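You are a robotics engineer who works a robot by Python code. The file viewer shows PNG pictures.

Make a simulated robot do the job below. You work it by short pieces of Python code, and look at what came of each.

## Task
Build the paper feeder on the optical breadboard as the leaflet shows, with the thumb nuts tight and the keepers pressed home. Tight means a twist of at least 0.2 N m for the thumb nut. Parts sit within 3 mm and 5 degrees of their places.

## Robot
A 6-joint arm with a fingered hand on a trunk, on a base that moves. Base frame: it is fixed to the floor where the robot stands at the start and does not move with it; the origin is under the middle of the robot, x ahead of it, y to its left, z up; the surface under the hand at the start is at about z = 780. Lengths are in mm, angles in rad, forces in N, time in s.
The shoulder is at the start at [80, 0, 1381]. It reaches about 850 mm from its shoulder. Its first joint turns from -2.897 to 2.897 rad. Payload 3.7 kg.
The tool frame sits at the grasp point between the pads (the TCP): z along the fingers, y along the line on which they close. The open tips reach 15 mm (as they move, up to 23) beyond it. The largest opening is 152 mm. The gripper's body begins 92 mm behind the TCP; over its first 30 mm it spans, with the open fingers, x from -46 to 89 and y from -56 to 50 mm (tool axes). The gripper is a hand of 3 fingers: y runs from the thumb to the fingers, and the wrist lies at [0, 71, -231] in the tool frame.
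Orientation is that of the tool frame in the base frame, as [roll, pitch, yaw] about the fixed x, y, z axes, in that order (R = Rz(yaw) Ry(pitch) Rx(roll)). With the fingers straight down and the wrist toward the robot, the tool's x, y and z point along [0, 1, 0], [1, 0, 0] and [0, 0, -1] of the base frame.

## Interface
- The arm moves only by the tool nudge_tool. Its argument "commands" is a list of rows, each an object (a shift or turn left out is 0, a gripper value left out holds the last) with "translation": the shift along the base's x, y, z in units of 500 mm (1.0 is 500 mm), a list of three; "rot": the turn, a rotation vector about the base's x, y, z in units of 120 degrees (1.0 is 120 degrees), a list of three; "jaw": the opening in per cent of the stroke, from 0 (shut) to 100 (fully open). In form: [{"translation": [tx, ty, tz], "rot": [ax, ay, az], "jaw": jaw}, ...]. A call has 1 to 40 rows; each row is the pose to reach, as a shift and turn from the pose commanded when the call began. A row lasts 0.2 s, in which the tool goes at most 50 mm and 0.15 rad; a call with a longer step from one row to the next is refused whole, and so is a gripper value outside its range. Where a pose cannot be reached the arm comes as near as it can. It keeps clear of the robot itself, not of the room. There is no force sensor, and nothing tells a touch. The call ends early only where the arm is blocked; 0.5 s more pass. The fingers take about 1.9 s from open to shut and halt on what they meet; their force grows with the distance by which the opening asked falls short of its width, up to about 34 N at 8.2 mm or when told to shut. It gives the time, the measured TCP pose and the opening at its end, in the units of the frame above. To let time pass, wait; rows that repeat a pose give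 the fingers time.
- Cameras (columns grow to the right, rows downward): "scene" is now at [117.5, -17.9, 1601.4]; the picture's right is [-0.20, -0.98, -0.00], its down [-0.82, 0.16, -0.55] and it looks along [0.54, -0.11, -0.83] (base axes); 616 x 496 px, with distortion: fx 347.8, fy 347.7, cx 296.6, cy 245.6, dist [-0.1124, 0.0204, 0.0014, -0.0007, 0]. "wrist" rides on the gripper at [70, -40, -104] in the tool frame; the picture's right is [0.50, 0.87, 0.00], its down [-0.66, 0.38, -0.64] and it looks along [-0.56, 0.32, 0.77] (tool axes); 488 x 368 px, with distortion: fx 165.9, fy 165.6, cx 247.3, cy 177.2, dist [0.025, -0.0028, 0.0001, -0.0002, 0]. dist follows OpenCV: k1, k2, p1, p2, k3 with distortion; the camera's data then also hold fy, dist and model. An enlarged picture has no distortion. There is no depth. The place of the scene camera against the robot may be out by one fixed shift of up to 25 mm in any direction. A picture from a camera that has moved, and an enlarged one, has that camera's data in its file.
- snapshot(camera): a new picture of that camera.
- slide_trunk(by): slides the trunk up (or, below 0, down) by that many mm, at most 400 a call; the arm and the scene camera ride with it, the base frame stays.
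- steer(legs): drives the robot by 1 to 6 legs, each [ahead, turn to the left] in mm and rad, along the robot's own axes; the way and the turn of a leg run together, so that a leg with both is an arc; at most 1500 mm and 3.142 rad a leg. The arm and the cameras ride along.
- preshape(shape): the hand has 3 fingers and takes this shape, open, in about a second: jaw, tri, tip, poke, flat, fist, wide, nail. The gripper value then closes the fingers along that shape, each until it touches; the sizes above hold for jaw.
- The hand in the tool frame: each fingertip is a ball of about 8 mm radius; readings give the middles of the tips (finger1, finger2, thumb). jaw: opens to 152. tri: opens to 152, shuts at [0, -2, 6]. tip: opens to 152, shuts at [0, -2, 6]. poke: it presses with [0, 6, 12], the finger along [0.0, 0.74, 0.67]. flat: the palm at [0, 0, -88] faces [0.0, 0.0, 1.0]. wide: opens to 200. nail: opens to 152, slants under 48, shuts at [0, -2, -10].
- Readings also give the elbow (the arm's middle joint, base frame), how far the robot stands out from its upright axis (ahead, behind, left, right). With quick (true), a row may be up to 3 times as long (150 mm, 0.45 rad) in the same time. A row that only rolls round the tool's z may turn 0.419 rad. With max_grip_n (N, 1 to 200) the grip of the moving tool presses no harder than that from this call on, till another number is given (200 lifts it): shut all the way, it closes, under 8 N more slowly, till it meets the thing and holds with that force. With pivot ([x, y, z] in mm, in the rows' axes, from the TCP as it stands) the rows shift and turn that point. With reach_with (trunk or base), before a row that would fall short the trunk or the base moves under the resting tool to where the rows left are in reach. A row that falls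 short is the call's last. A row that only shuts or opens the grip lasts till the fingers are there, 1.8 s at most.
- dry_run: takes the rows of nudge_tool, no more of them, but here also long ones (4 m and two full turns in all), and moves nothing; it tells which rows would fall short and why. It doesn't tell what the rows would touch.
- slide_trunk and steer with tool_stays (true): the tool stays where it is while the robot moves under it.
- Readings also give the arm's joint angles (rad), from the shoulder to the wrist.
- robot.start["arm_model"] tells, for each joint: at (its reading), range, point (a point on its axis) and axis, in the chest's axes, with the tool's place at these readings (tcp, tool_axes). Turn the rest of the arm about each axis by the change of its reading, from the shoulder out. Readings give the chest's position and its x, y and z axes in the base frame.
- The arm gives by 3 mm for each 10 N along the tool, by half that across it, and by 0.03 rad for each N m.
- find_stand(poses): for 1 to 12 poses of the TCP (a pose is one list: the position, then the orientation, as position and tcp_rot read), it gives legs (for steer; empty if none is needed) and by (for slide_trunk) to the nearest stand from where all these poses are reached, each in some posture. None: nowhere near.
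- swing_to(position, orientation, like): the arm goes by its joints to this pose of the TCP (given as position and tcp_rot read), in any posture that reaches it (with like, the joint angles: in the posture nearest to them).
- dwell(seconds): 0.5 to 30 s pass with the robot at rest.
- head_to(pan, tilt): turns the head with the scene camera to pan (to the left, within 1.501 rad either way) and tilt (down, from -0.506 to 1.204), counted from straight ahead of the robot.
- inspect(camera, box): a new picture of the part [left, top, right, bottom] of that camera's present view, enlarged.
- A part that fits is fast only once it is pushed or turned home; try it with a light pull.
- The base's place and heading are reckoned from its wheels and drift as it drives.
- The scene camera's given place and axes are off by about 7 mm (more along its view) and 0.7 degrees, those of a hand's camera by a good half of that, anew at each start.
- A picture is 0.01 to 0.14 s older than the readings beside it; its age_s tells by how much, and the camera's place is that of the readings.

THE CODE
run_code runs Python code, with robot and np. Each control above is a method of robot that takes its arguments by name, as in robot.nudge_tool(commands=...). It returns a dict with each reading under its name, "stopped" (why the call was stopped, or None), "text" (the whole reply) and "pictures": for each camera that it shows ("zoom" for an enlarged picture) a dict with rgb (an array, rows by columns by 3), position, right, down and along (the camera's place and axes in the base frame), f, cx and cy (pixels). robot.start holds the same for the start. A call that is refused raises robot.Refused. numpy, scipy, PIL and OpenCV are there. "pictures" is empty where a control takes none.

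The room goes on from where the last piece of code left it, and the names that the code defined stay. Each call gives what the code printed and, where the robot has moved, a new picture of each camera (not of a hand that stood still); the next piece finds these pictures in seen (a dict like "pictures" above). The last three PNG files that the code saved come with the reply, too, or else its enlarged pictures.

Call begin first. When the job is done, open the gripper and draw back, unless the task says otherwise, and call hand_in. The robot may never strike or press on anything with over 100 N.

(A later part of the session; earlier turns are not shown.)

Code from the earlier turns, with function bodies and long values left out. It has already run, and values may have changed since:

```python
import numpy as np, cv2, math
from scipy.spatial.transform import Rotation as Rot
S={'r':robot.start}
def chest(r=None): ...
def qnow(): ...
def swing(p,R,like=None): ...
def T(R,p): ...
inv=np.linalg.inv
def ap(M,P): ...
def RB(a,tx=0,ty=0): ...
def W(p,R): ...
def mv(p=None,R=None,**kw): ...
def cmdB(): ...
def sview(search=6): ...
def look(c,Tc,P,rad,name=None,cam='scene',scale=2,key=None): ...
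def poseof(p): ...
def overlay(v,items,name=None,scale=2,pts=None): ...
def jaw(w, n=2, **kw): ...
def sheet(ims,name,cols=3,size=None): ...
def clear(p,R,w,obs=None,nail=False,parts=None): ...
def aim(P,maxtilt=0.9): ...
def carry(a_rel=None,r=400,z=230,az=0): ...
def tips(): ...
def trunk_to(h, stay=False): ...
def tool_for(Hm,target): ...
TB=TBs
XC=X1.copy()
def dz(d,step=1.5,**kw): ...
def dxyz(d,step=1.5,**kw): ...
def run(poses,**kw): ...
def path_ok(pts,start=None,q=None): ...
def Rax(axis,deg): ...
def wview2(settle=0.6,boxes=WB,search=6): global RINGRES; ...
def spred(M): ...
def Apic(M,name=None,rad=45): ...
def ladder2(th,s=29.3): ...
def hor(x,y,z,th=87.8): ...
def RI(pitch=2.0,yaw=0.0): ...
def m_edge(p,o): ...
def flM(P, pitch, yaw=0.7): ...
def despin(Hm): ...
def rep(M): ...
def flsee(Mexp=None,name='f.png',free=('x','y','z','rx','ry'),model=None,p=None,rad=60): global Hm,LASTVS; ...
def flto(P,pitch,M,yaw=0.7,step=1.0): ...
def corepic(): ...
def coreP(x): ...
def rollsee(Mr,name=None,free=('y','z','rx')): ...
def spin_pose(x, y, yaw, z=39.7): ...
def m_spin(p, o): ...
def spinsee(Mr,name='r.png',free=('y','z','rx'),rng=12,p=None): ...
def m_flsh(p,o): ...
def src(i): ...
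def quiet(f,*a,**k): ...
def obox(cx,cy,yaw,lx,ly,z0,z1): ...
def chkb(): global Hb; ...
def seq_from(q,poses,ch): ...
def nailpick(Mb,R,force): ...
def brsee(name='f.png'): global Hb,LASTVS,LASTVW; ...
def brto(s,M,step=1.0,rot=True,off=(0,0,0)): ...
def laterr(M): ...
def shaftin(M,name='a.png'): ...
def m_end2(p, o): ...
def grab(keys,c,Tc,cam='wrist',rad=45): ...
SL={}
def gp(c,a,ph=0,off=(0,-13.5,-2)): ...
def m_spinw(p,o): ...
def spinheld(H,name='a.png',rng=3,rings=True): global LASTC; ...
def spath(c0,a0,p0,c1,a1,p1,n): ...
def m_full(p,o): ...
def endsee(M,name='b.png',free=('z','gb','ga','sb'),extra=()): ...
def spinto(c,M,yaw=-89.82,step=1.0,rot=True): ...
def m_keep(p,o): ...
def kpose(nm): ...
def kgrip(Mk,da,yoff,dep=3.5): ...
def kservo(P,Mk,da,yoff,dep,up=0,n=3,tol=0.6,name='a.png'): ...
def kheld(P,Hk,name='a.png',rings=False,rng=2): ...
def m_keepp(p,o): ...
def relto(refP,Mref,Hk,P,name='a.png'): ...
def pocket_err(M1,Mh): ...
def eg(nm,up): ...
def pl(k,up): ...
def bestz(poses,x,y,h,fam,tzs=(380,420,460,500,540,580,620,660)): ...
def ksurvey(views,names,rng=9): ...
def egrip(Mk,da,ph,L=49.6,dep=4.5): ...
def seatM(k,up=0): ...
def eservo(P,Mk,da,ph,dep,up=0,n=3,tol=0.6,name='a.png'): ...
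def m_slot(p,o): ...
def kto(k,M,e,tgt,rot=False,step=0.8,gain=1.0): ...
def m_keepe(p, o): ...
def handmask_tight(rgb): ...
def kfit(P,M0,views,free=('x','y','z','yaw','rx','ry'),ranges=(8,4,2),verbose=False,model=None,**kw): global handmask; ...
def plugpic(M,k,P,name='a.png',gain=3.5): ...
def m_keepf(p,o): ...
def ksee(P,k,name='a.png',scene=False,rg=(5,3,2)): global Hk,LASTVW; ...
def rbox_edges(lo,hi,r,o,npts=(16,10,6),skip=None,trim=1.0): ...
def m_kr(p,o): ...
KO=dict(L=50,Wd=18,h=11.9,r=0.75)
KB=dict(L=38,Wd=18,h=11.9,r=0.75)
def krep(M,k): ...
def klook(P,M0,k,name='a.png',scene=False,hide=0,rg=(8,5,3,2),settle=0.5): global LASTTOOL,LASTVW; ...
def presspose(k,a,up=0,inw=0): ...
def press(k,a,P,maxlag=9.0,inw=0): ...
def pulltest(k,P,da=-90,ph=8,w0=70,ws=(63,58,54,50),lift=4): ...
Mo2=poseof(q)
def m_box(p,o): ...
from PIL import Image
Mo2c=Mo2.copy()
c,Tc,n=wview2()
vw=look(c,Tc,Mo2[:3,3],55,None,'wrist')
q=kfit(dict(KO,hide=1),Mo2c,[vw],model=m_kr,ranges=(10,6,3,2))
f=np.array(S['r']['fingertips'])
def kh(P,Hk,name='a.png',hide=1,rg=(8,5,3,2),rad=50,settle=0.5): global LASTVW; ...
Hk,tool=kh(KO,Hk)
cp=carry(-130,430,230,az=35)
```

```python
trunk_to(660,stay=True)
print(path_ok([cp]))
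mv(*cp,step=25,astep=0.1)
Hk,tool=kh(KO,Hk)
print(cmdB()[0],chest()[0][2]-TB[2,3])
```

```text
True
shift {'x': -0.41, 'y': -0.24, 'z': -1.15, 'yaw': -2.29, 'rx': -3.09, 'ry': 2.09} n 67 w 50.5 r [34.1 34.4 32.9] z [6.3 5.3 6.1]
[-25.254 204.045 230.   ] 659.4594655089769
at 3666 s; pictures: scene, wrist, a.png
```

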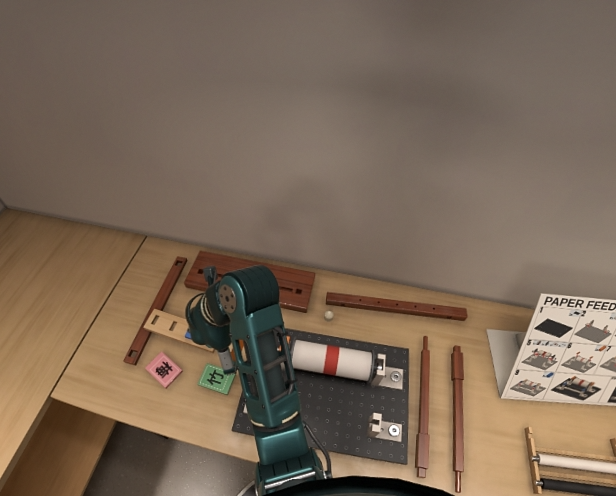

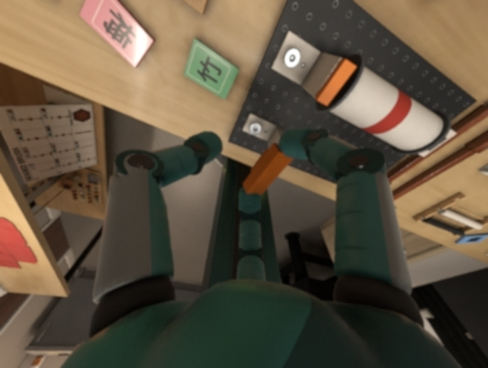

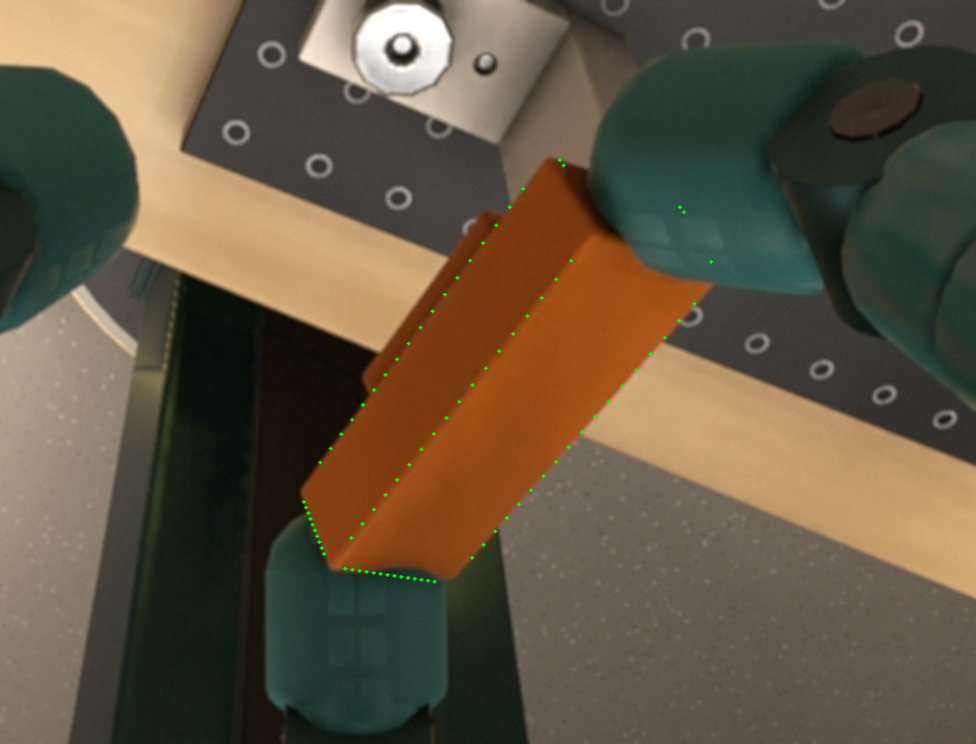

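```python
Hk0=Hk.copy()
r=swing(*W(*carry(130,430,230,az=35))); print(r['stopped'],qnow().round(2))
Hk,tool=kh(KO,Hk)
```

```text
None [-0.78  0.14  0.    2.09 -0.61 -1.79 -2.37]
shift {'x': 6.09, 'y': 9.01, 'z': 8.73, 'yaw': 10.04, 'rx': 5.3, 'ry': -8.57} n 26 w 50.6 r [34.1 34.4 32.9] z [6.3 5.3 6.1]
at 3672 s; pictures: scene, wrist, a.png
```

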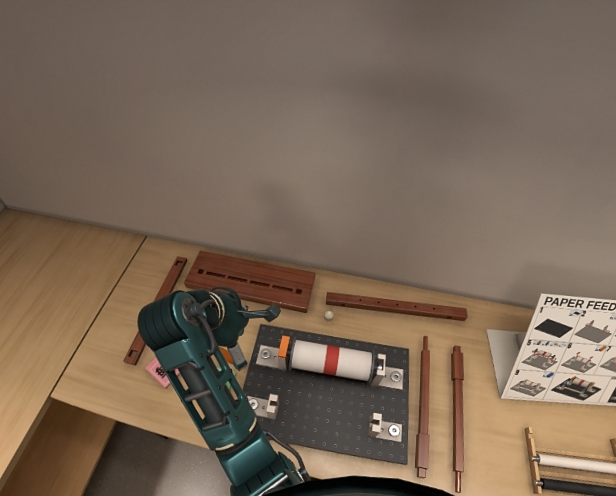

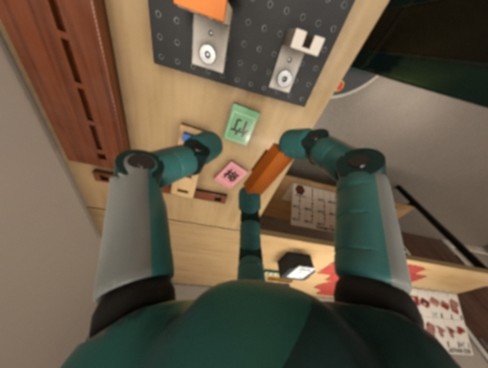

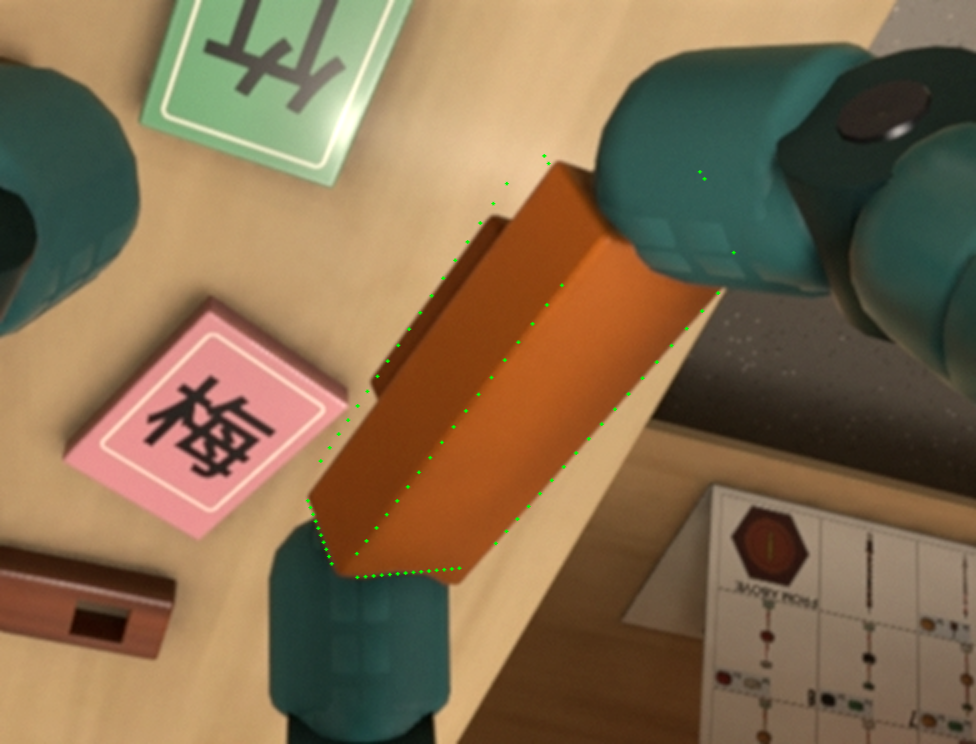

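```python
def m_kp(p,o):
    E,O=m_kr(p,o); h=p['h']; pl=p['pl']/2; pw=p['pw']/2; ph=p['ph']
    if p.get('plug',1):
        E=E+rbox_edges((-pl,-pw,-h-ph),(pl,pw,-h+1),0.4,o,npts=(14,6,6),skip=lambda ax,i,j,si,sj,a,b: ax!=2 and a[2]>-h-1)
        O=O+[('b',(-pl+.3,-pw+.3,-h-ph+.3),(pl-.3,pw-.3,-h+1))]
    return E,O
KO=dict(KO,pl=26,pw=9.7,ph=8); KB=dict(KB,pl=10,pw=9.7,ph=8)
def kh(P,Hk,name='a.png',hide=1,rg=(4,3,2),rad=50,settle=0.5,free=('x','y','z','yaw','rx','ry')):
    c,Tc,n=wview2(settle=settle); tool=Tc@inv(XC); M0=tool@Hk
    vw=look(c,Tc,ap(M0,[0,0,-8]),rad,None,'wrist')
    q=kfit(dict(P,hide=hide),M0,[vw],model=m_kp,ranges=rg,free=free); print('shift',{k:round(float(q[k]),2) for k in free},'n',n,tips())
    if name: overlay(dict(vw,rgb=np.clip(vw['rgb']*1.3,0,255).astype(np.uint8)),[(m_kp,q)],name)
    global LASTVW; LASTVW=vw
    return inv(tool)@poseof(q),tool
Hk=T(Rot.from_matrix(np.array([[1,-0.02,0],[-0.02,-0.93,0.36],[-0.01,-0.36,-0.93]])).as_matrix(),[0.27,19.58,1.62])
Hk,tool=kh(KO,Hk,rg=(8,5,3,2)); print(Hk.round(3))
```

```text
shift {'x': -1.72, 'y': -1.48, 'z': -1.72, 'yaw': -2.58, 'rx': -3.7, 'ry': 1.53} n 26 w 50.6 r [34.1 34.4 32.9] z [6.3 5.3 6.1]
[[ 0.999  0.022  0.027 -1.415]
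 [ 0.013 -0.954  0.301 20.374]
 [ 0.033 -0.3   -0.953  3.772]
 [ 0.     0.     0.     1.   ]]
at 3673 s; pictures: scene, wrist, a.png
```

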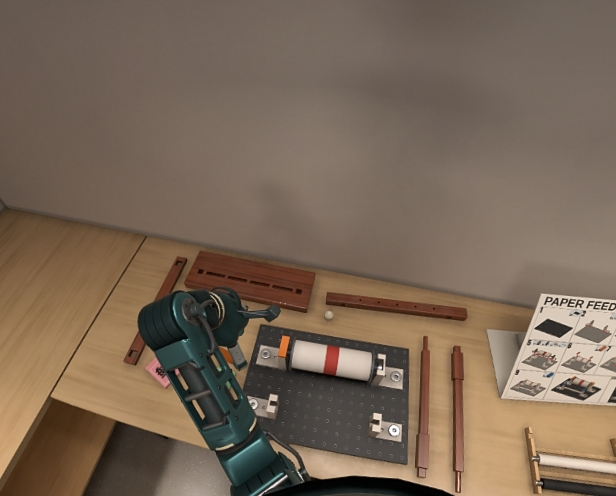

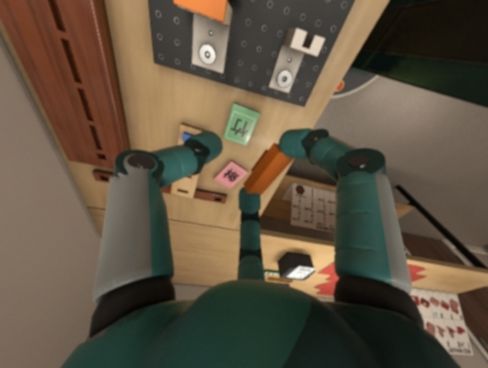

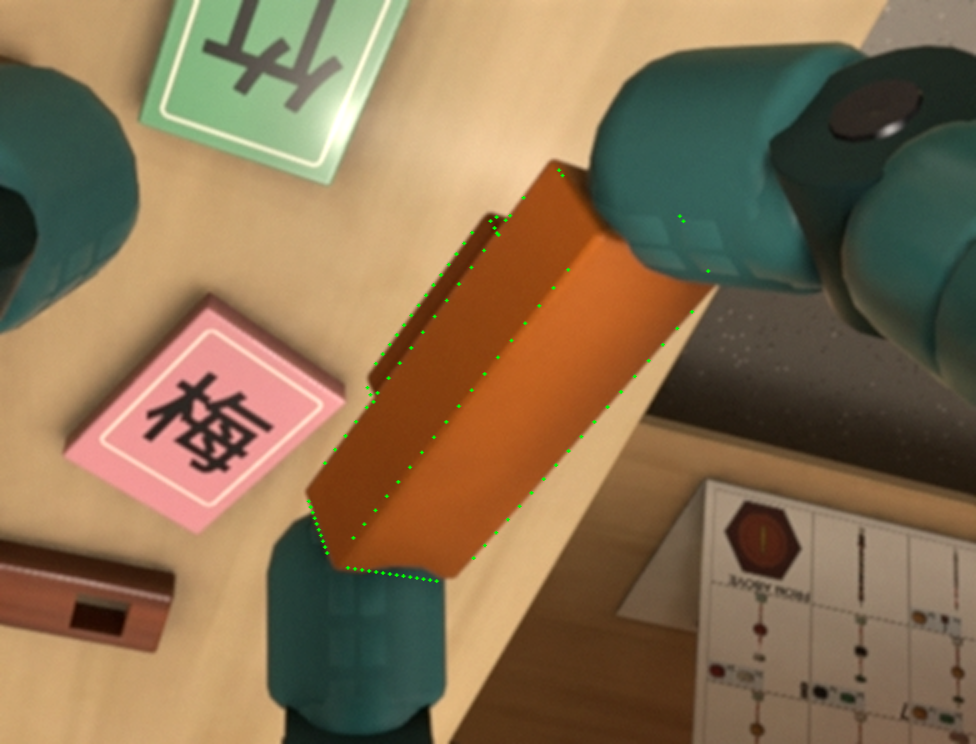

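```python
Hk=T(Rot.from_matrix(np.array([[1,-0.015,0],[-0.015,-0.93,0.36],[-0.005,-0.36,-0.93]])).as_matrix(),[0.0,19.58,1.62])
Hk,tool=kh(KO,Hk,rg=(6,4,3,2),free=('y','z','rx'),name=None); print(Hk.round(3))
FLIP=T(Rax([0,0,1],180),[0,0,0])
# re-express so that keeper axes match the seat's axes
Hk=Hk@FLIP
t=tool_for(Hk,seatM('FR',40)); print(t[0].round(1),t[1].round(2))
mid=([20,40,220],RB(130))
print(path_ok([mid,(t[0]+[0,0,60],t[1]),t,(t[0]-[0,0,40],t[1])]))
mv(*mid,step=25,astep=0.1); mv(t[0]+[0,0,60],t[1],step=25,astep=0.1); mv(*t,step=12)
c,Tc,n=wview2(); tool=Tc@inv(XC); M0=tool@Hk; print(n); krep(M0,'FR')
vw=look(c,Tc,ap(M0,[0,0,-30]),60,None,'wrist')
aim(seatM('FR')[:3,3]); cs,Ts,ns=sview(); vs_=look(cs,Ts,ap(M0,[0,0,-25]),60,None)
q=dict(KO,M=M0,x=0,y=0,z=0,yaw=0,rx=0,ry=0,hide=-1)
sheet([overlay(dict(v,rgb=np.clip(v['rgb']*1.3,0,255).astype(np.uint8)),[(m_kp,q),(m_slot,SL['FR']['q'])],scale=1.6) for v in (vw,vs_)],'a.png',cols=2)
```

```text
shift {'y': -0.02, 'z': -0.34, 'rx': -2.58} n 26 w 50.6 r [34.1 34.4 32.9] z [6.3 5.3 6.1]
[[ 1.    -0.015 -0.     0.   ]
 [-0.015 -0.948  0.319 19.476]
 [-0.005 -0.319 -0.948  1.948]
 [ 0.     0.     0.     1.   ]]
[  49.8 -133.4  130.4] [[-1.    0.02  0.01]
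 [ 0.02  0.95  0.32]
 [-0.    0.32 -0.95]]
True
69
  plug off [-0.77  0.03 39.11] top off [-0.77 -0.01 39.11] rot [0.11 0.01 0.06]
at 3681 s; pictures: scene, wrist, a.png
```

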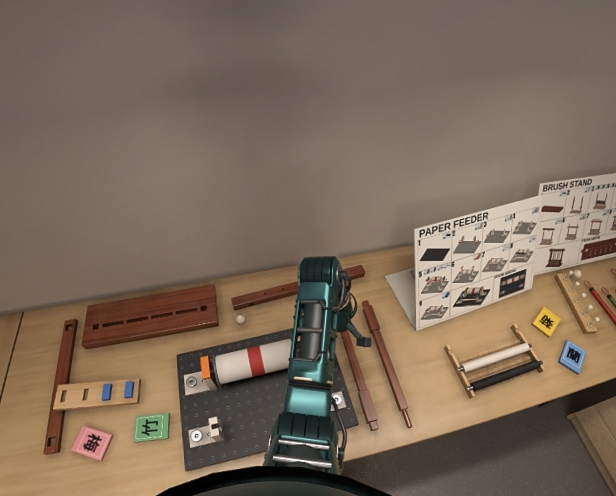

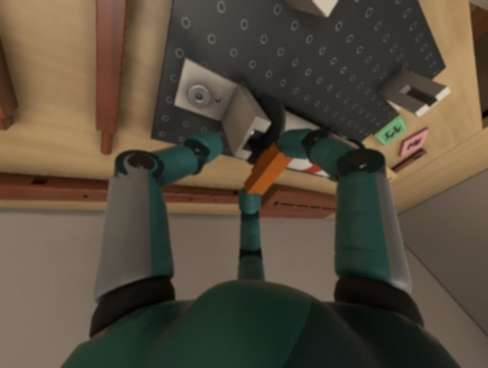

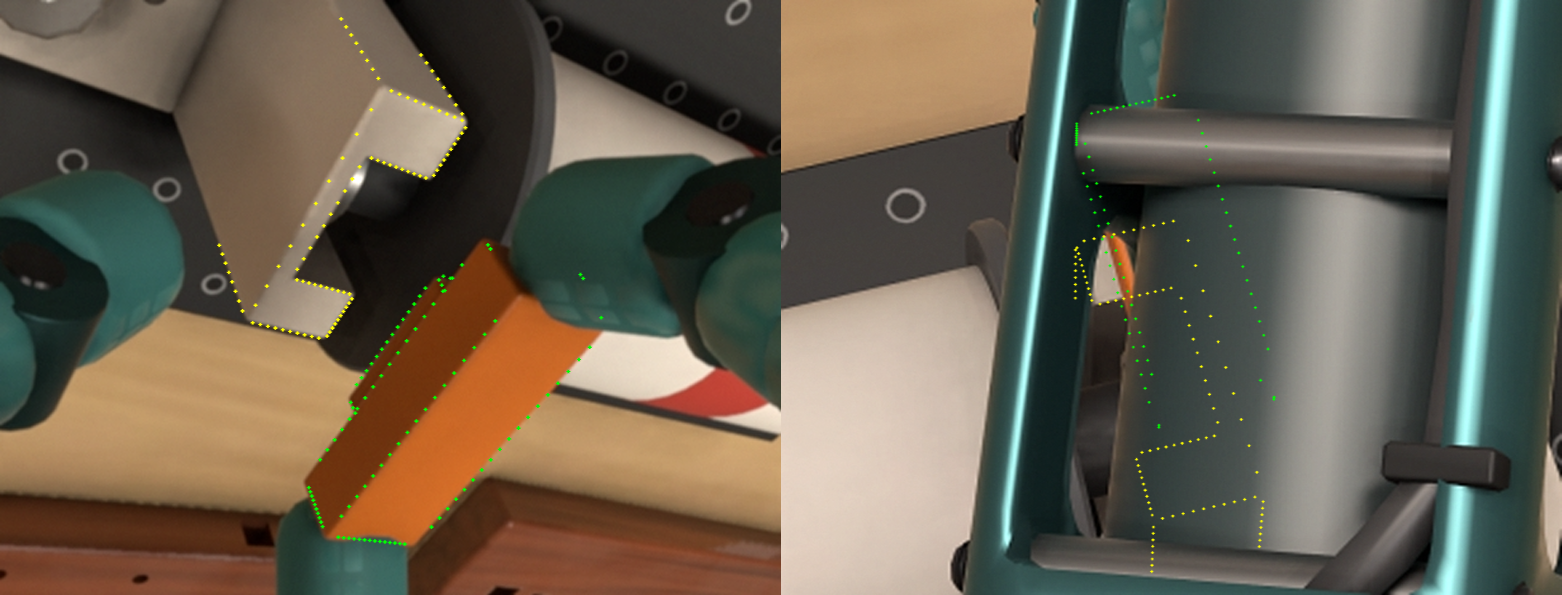

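```python
def knote(k,P,name='a.png',hide=-1,free=('y','z','rx'),upd_=True,rad=42,rg=(4,3,2)):
    global Hk,LASTVW
    c,Tc,n=wview2(settle=0.5); tool=Tc@inv(XC); M0=tool@Hk
    vw=look(c,Tc,ap(M0,[0,0,-14]),rad,None,'wrist')
    h0=ap(inv(seatM(k)),M0[:3,3])[2]
    q=kfit(dict(P,hide=hide,plug=int(h0>8.3)),M0,[vw],model=m_kp,ranges=rg,free=free); M=poseof(q)
    print('n',n,'shift',{k_:round(float(q[k_]),2) for k_ in free},'lag',(tool[:3,3]-cmdB()[0]).round(1),tips())
    if name: overlay(dict(vw,rgb=np.clip(vw['rgb']*1.3,0,255).astype(np.uint8)),[(m_kp,q),(m_slot,SL[k]['q'])],name)
    if upd_: Hk=inv(tool)@M
    LASTVW=vw
    return M,krep(M,k)
M=M0; e=krep(M,'FR'); kto('FR',M,e,[0,0.8,14],step=5)
M,e=knote('FR',KO,name=None); kto('FR',M,e,[0,0.8,10],rot=True)
M,e=knote('FR',KO)
```

```text
plug off [-0.77  0.03 39.11] top off [-0.77 -0.01 39.11] rot [0.11 0.01 0.06]
n 68 shift {'y': -0.38, 'z': 0.46, 'rx': -1.75} lag [ 0.1  0.2 -0.3] w 50.6 r [34.1 34.4 32.9] z [6.3 5.3 6.1]
  plug off [ 0.84 -0.04 15.14] top off [ 0.84  0.54 15.13] rot [-1.64 -0.01  0.07]
n 65 shift {'y': -0.1, 'z': 0.16, 'rx': 0.39} lag [ 0.9  0.2 -0.2] w 50.6 r [34.1 34.4 32.9] z [6.3 5.3 6.1]
  plug off [ 0.74  0.88 10.22] top off [ 0.79  0.74 10.22] rot [0.4  0.14 0.07]
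at 3685 s; pictures: scene, wrist, a.png
```

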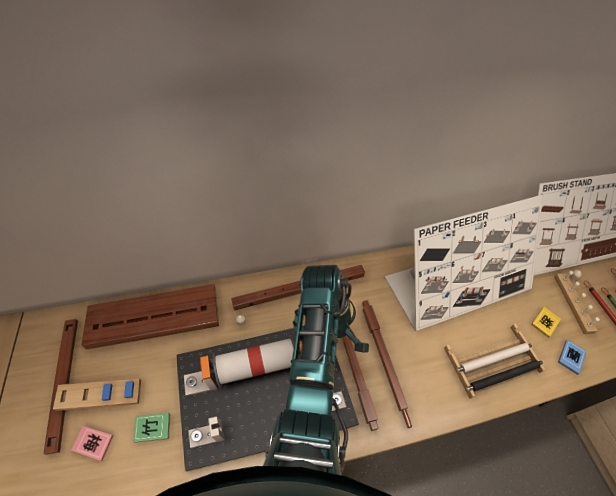

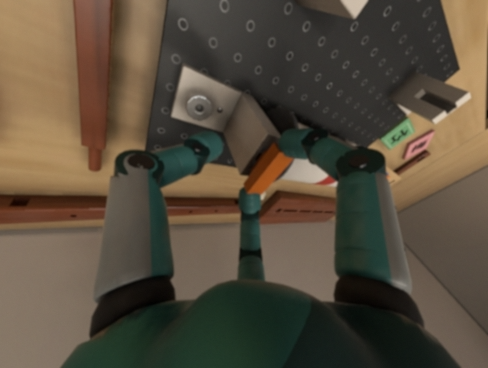

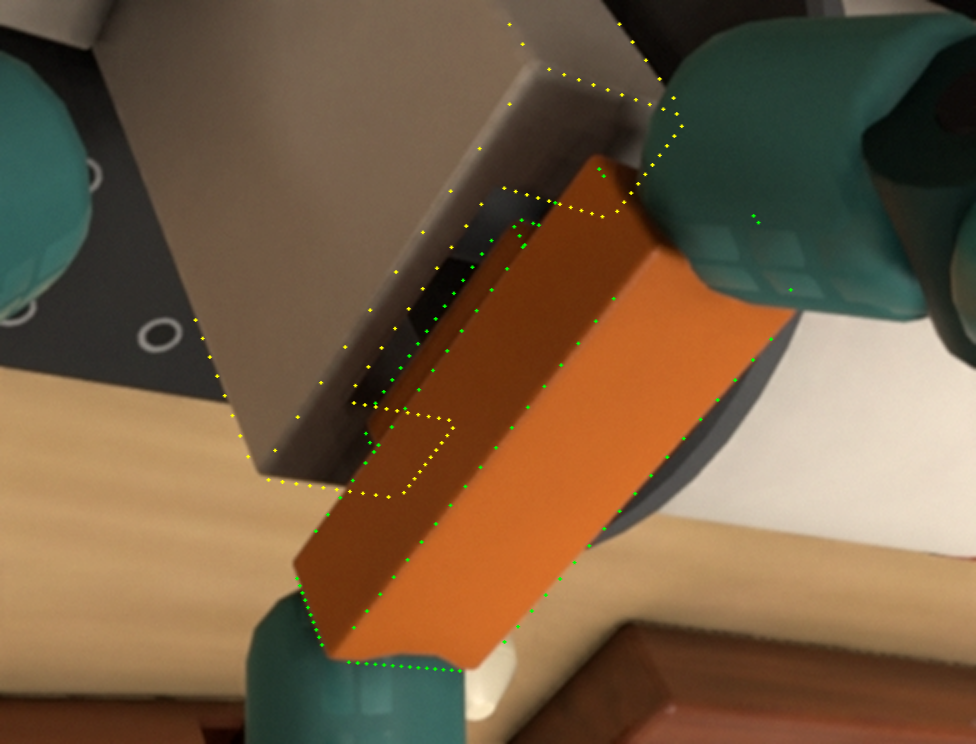

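```python
kto('FR',M,e,[0,0.8,9.3],gain=0.9)
M,e=knote('FR',KO,name=None,upd_=False)
if abs(e[0])>0.4: kto('FR',M,e,[0,0.8,9.0],gain=0.8); M,e=knote('FR',KO,name=None,upd_=False)
dz(5.5-e[2],step=0.6,gmin=None)
M,e=knote('FR',KO,upd_=False)
```

```text
n 66 shift {'y': -0.02, 'z': 0.04, 'rx': 0.09} lag [ 0.2 -0.4 -0.7] w 50.6 r [34.1 34.4 32.9] z [6.3 5.3 6.1]
  plug off [-0.64  0.2   8.84] top off [-0.59  0.03  8.84] rot [0.49 0.15 0.07]
n 66 shift {'y': -0.02, 'z': 0.04, 'rx': 0.09} lag [-0.  0. -1.] w 50.6 r [34.1 34.4 32.9] z [6.3 5.3 6.1]
  plug off [-0.34  1.1   8.72] top off [-0.29  0.92  8.72] rot [0.5  0.15 0.07]
n 66 shift {'y': -0.03, 'z': 0.04, 'rx': -0.01} lag [ 0. -0. -0.] w 50.6 r [34.1 34.4 32.9] z [6.3 5.3 6.1]
  plug off [-0.29  1.01  6.45] top off [-0.24  0.87  6.45] rot [0.39 0.15 0.07]
at 3689 s; pictures: scene, wrist, a.png
```

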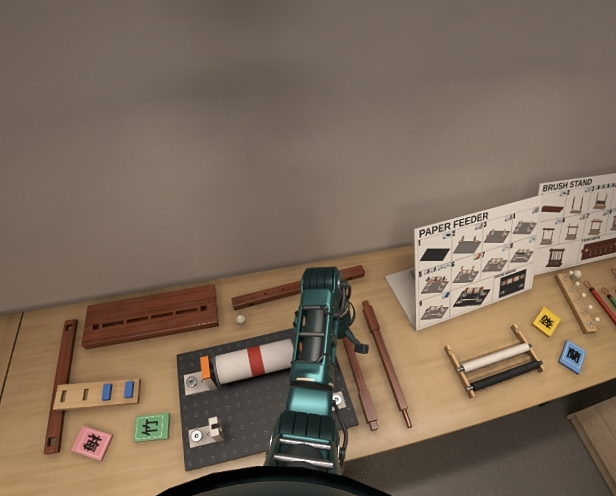

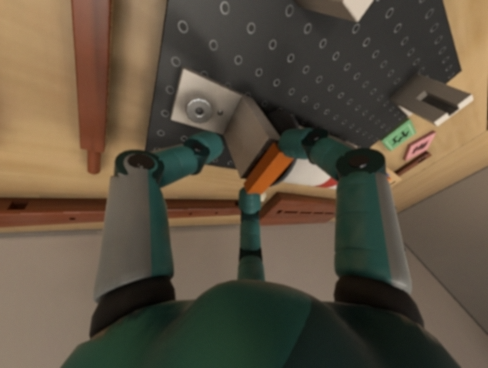

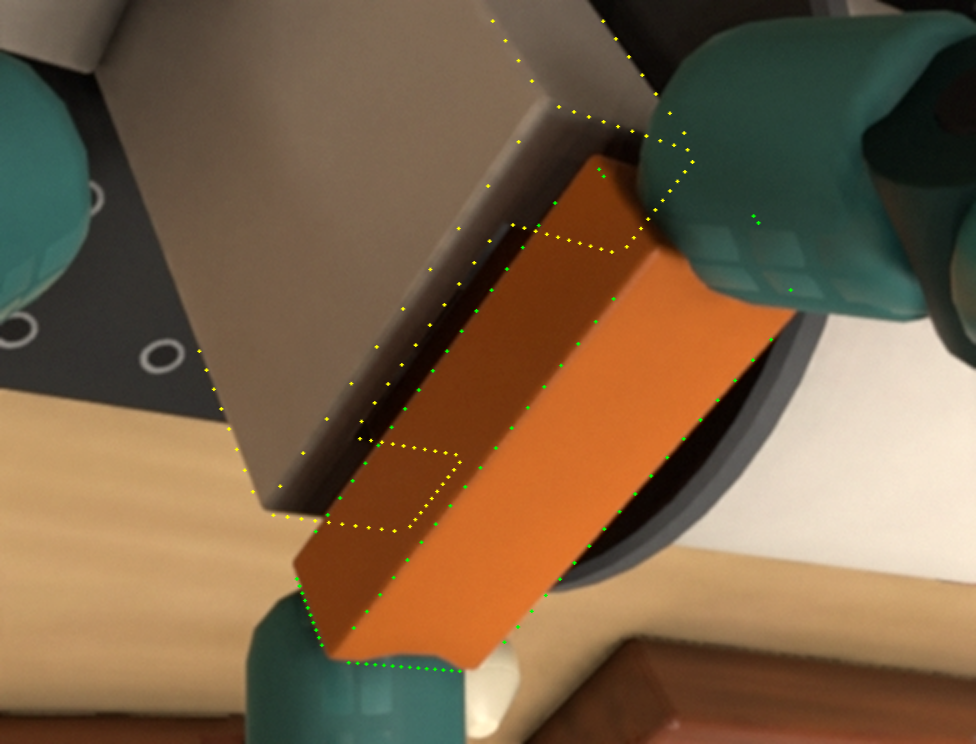

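```python
dz(-1.5,step=0.6,gmin=None); M,e=knote('FR',KO,upd_=False,name=None)
dz(-1.5,step=0.6,gmin=None); M,e=knote('FR',KO,upd_=False)
```

```text
n 66 shift {'y': -0.04, 'z': 0.05, 'rx': -0.03} lag [ 0.1 -0.1  0.4] w 50.6 r [34.1 34.4 32.9] z [6.3 5.3 6.1]
  plug off [-0.23  0.95  5.36] top off [-0.17  0.82  5.36] rot [0.37 0.15 0.07]
n 66 shift {'y': -0.04, 'z': 0.06, 'rx': 0.04} lag [ 0.2 -0.2 -0.4] w 50.6 r [34.1 34.4 32.9] z [6.3 5.3 6.1]
  plug off [-0.12  0.88  3.1 ] top off [-0.07  0.73  3.1 ] rot [0.44 0.14 0.07]
at 3692 s; pictures: scene, wrist, a.png
```

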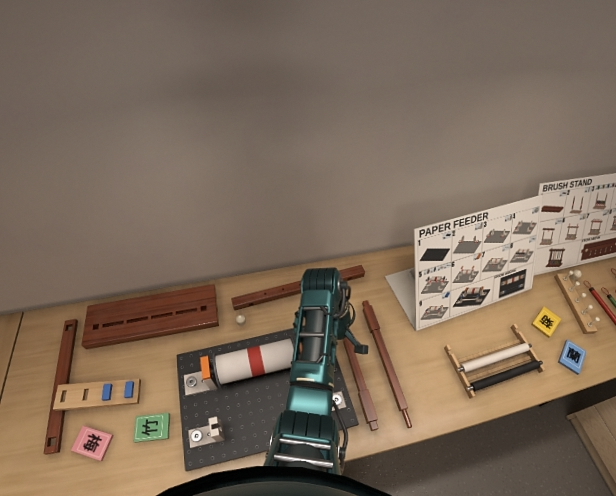

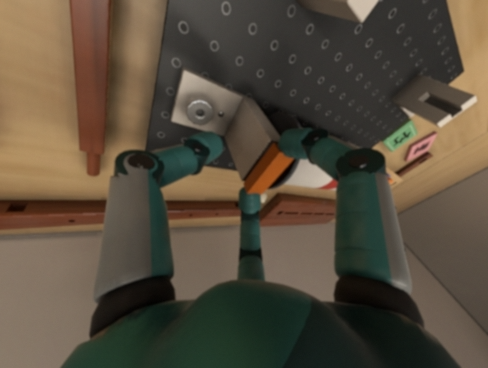

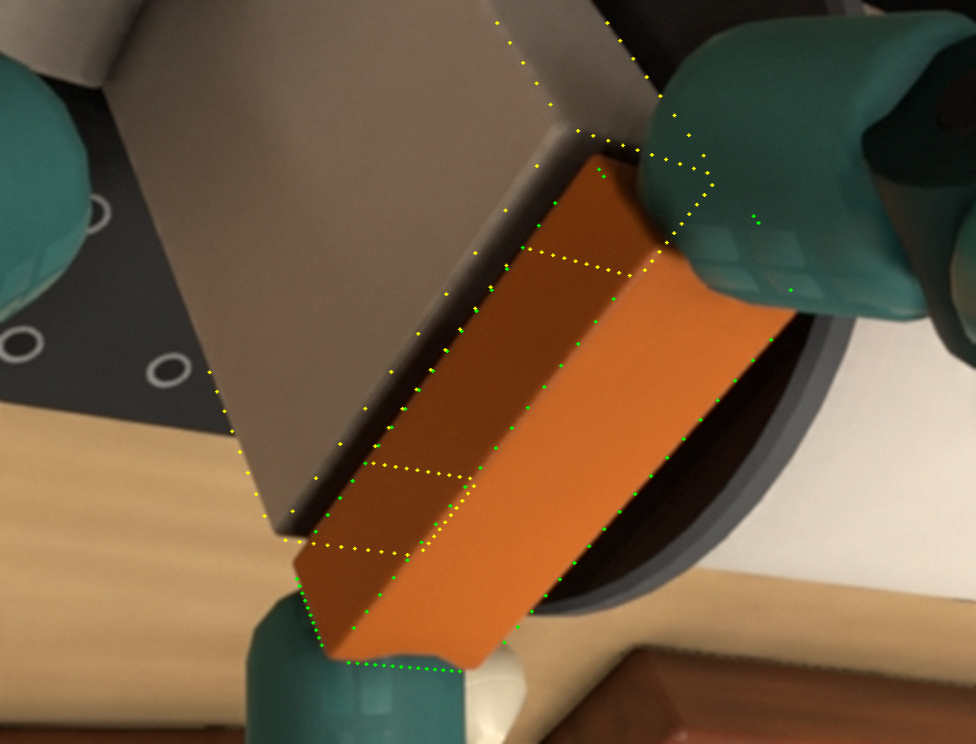

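```python
dz(-1.8,step=0.6,gmin=None); M,e=knote('FR',KO,upd_=False,name=None)
for w in (56,62,70): jaw(w,n=3)
M,e=klook(KO,seatM('FR',0.7),'FR',rg=(6,4,2))
```

```text
n 66 shift {'y': -0.04, 'z': 0.06, 'rx': 0.01} lag [ 0.2 -0.2  0.3] w 50.6 r [34.1 34.4 32.9] z [6.3 5.3 6.1]
  plug off [-0.07  0.82  2.  ] top off [-0.02  0.68  2.  ] rot [0.41 0.15 0.06]
n 68 0  plug off [ 0.22  0.34 -0.13] top off [ 0.13  0.38 -0.13] rot [-0.11 -0.26 -0.61]
at 3698 s; pictures: scene, wrist, a.png
```

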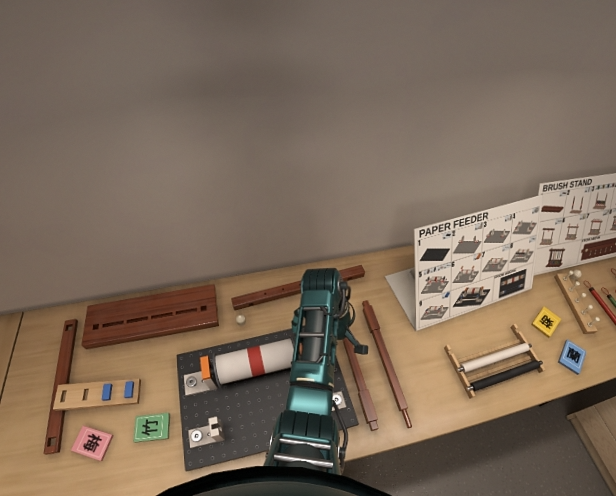

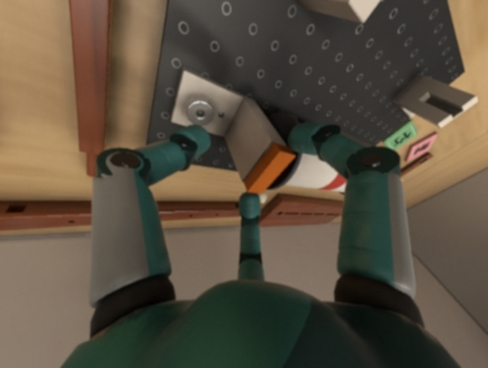

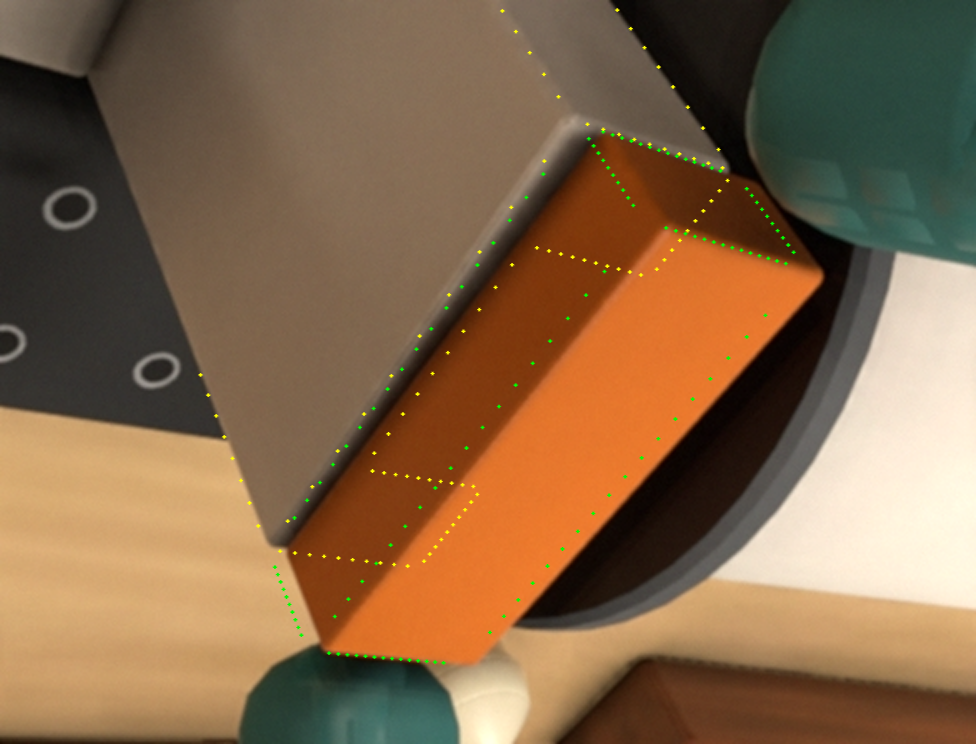

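```python
for d in ([0,2,0],[0,1,1.5],[0,2.5,0.5]):
    M,e=klook(KO,seatM('FR')@T(np.eye(3),d),'FR',rg=(8,6,4,2),settle=0)
```

```text
n 68 0  plug off [-0.06  2.27  0.14] top off [-0.05  2.11  0.13] rot [ 0.46  0.02 -1.03]
n 68 0  plug off [-0.07  2.26  0.16] top off [-0.05  2.09  0.16] rot [ 0.48  0.04 -1.  ]
n 68 0  plug off [-0.    2.36  0.11] top off [-0.03  2.16  0.1 ] rot [ 0.58 -0.06 -1.15]
at 3698 s; pictures: a.png
```

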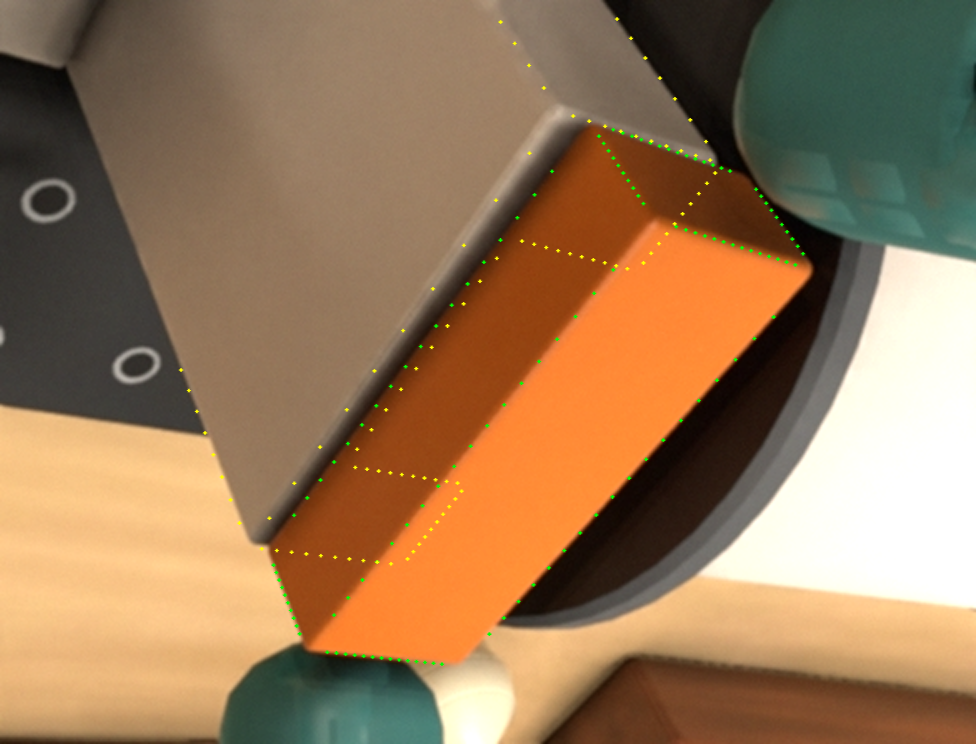

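```python
dxyz([0,0.5,-1.5],step=1,gmin=None)
for w in (63,58,54): jaw(w,n=3)
M,e=klook(KO,seatM('FR')@T(np.eye(3),[0,1,0]),'FR',hide=-1,rg=(8,6,4,2),name=None); print(tips())
dxyz([0,-(max(e[1],0)+1.2),0],step=0.6,gmin=None)
M,e=klook(KO,seatM('FR'),'FR',hide=-1,rg=(8,6,4,2),name=None); print(tips(),(LASTTOOL[:3,3]-cmdB()[0]).round(1))
pc,Rc=cmdB()
run([W(pc+[0,-dy,0],Rc)+(100*w/152,) for dy,w in ((0.5,57.5),(1.0,57.5),(1.5,61),(1.8,61),(1.8,65),(1.8,70),(1.8,70))])
M,e=klook(KO,seatM('FR')@T(np.eye(3),[0,0.5,0]),'FR',rg=(8,6,4,2))
```

```text
n 66 0  plug off [-0.17  1.15  0.33] top off [0.03 1.01 0.33] rot [ 0.4   0.57 -0.34]
w 54.1 r [37.1 36.9 34.9] z [6.8 6.8 6.1]
n 66 0  plug off [-2.58 -2.88  2.6 ] top off [-2.24 -3.35  2.59] rot [1.37 0.99 0.6 ]
w 54.7 r [35.2 35.5 34.9] z [6.6 5.5 6.1] [0.4 0.6 0.3]
n 67 0  plug off [ 0.12 -0.25  0.17] top off [ 0.14 -0.43  0.17] rot [0.52 0.06 0.47]
at 3706 s; pictures: scene, wrist, a.png
```

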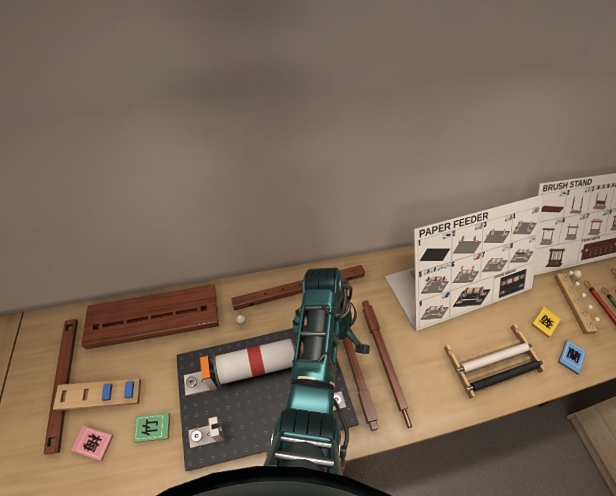

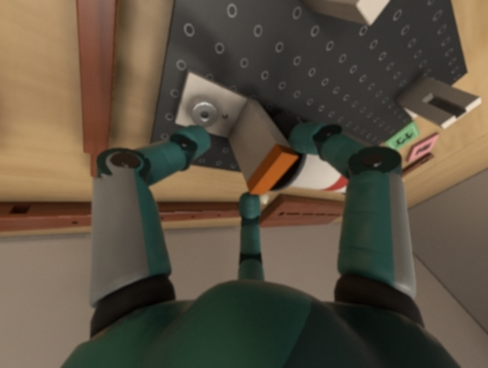

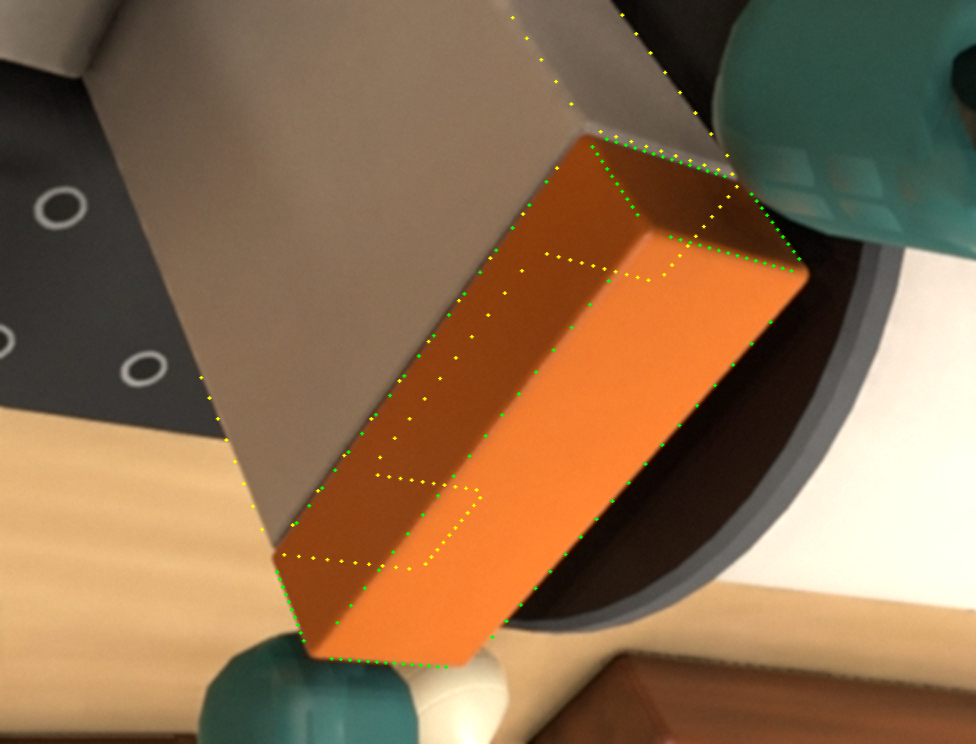

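```python
dz(32,step=6,gmin=None)
pp=presspose('FR',90,22); print(path_ok([pp,presspose('FR',90,-12)]), {k:v for k,v in clear(*presspose('FR',90,0),2).items() if v[0]<30})
mv(*pp,step=10,astep=0.06,gmin=None); jaw(0,n=2,max_grip_n=200); print(tips())
im=press('FR',90,KO); Image.fromarray(cv2.resize(im,None,fx=2,fy=2)).save('a.png')
```

```text
True {'roll': (13.5, 0), 'FR_up': (11.4, 0), 'discA': (5.6, 0)}
w 0.0 r [5.8 5.8 6.4] z [6.1 6.2 6.4]
corr [-0.49  0.23  1.33] 66
 true-rel [-0.25 -0.12  1.99] lag 0.4 rot [ 0.2 -0.2 -0.2] w 0.0 r [5.8 5.8 6. ] z [6.1 6.2 5.2]
 true-rel [-0.2   0.19  1.53] lag 1.9 rot [ 0.2 -0.3 -0.2] w 0.0 r [5.8 5.8 6. ] z [6.1 6.2 5.2]
 true-rel [-0.13  0.15  1.39] lag 3.8 rot [ 0.2 -0.5 -0.1] w 0.0 r [5.8 5.8 6. ] z [6.1 6.2 5.2]
 true-rel [-0.09  0.16  1.29] lag 5.7 rot [ 0.2 -0.5 -0.1] w 0.0 r [5.8 5.8 6. ] z [6.1 6.2 5.2]
 true-rel [-0.06  0.19  1.2 ] lag 7.6 rot [ 0.2 -0.6 -0.1] w 0.0 r [5.8 5.8 6. ] z [6.1 6.2 5.2]
 true-rel [-0.03  0.2   1.13] lag 9.5 rot [ 0.1 -0.7 -0.2] w 0.0 r [5.8 5.8 6. ] z [6.1 6.2 5.2]
at 3728 s; pictures: scene, wrist, a.png
```

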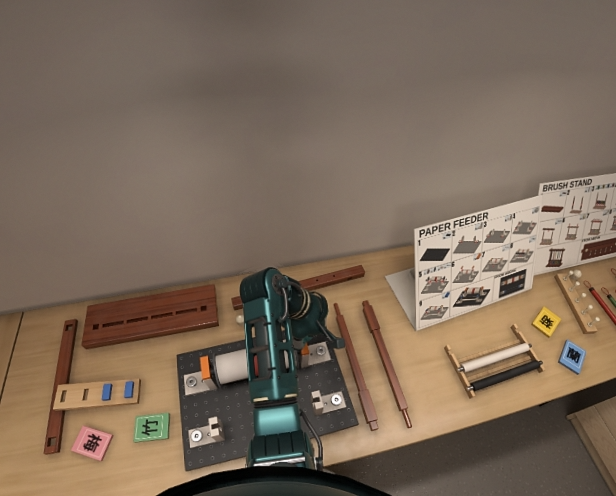

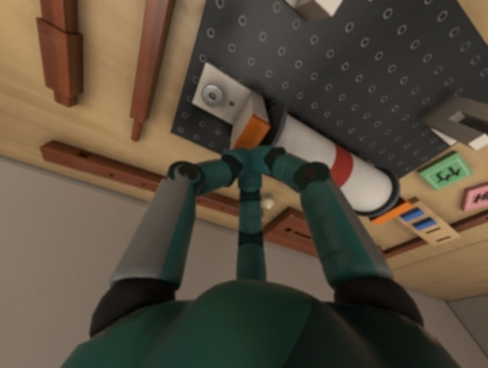

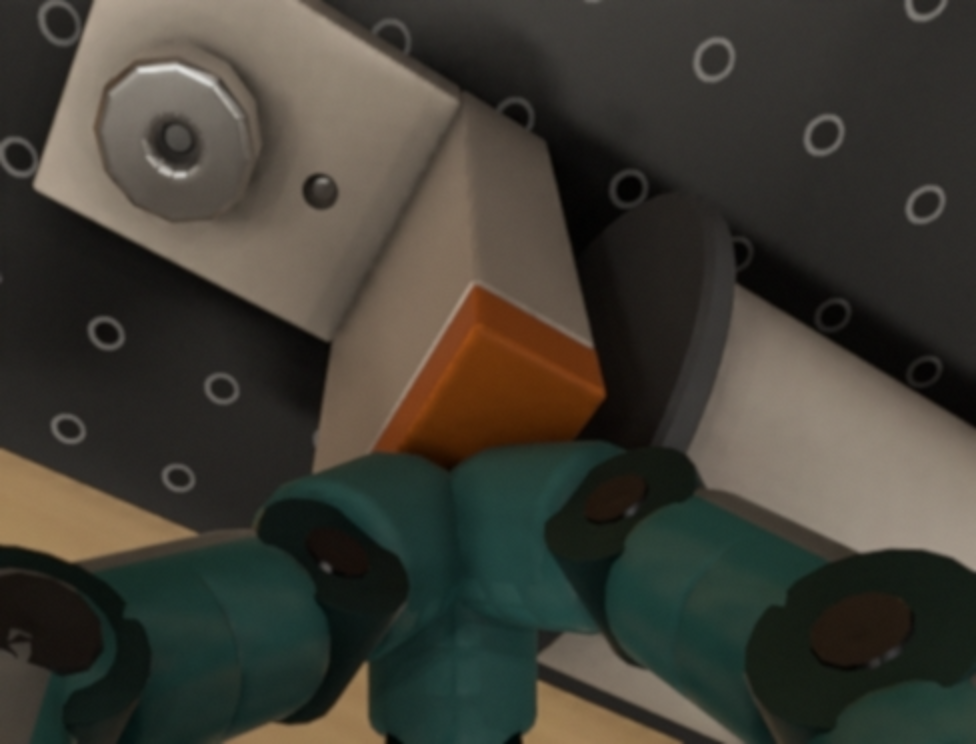

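```python
def pulltest(k,P,da=-90,ph=8,w0=70,ws=(63,58,54,50),lift=4,hide=1):
    Ms_=seatM(k); p,R=egrip(Ms_,da,ph,P['L']-0.4,5.0)
    mv(p+[0,0,24],R,jaw=100*w0/152,step=10,astep=0.06,gmin=None); jaw(w0,n=2,max_grip_n=8)
    c,Tc,n=wview2(); tool=Tc@inv(XC); dxyz(p-tool[:3,3],step=4,gmin=None)
    c,Tc,n=wview2(); tool=Tc@inv(XC); print('off',(tool[:3,3]-p).round(2))
    if np.linalg.norm(tool[:3,3]-p)>0.9: dxyz((p-tool[:3,3])*0.8,gmin=None)
    M,e=klook(P,Ms_,k,name=None,rg=(6,4,2))
    for w in ws: jaw(w,n=3)
    M,e=klook(P,M,k,name=None,hide=hide,rg=(4,3,2)); t0=LASTTOOL[:3,3].copy(); print(tips()); i0=LASTVW['rgb']
    dz(lift,step=0.7,gmin=None)
    M,e=klook(P,M,k,name=None,hide=hide,rg=(14,8,4,2)); print('hand rose',(LASTTOOL[:3,3]-t0).round(2),tips()); i1=LASTVW['rgb']
    sheet([cv2.resize(np.clip(i*1.5,0,255).astype(np.uint8),None,fx=1.9,fy=1.9,interpolation=cv2.INTER_CUBIC) for i in (i0,i1)],'a.png',cols=2)
jaw(70,n=2,max_grip_n=8)
p,R=egrip(seatM('FR'),90,-5,49.6,5.0); print({k:v for k,v in clear(p,R,70).items() if v[0]<30}, path_ok([(p+[0,0,24],R),(p,R)]))
pulltest('FR',KO,da=90,ph=-5,hide=-1)
```

```text
{'roll': (17.7, 0), 'FR_up': (5.6, 1), 'discA': (9.6, 0)} True
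off [ 0.06 -0.14 -1.08]
n 60 0  plug off [ 0.39  0.16 -0.12] top off [ 0.1   0.15 -0.12] rot [ 0.01 -0.8  -0.29]
n 62 0  plug off [-0.18 -0.25  0.47] top off [-0.18 -0.25  0.47] rot [-0.01  0.01  0.15]
w 50.8 r [36.5 35.7 31.9] z [7.1 7.8 6.1]
n 63 0  plug off [-0.23 -0.26  0.48] top off [-0.25 -0.25  0.48] rot [-0.03 -0.06  0.08]
hand rose [0.08 0.05 0.96] w 50.9 r [36.5 35.7 31.9] z [7.1 7.8 6.1]
at 3742 s; pictures: scene, wrist, a.png
```

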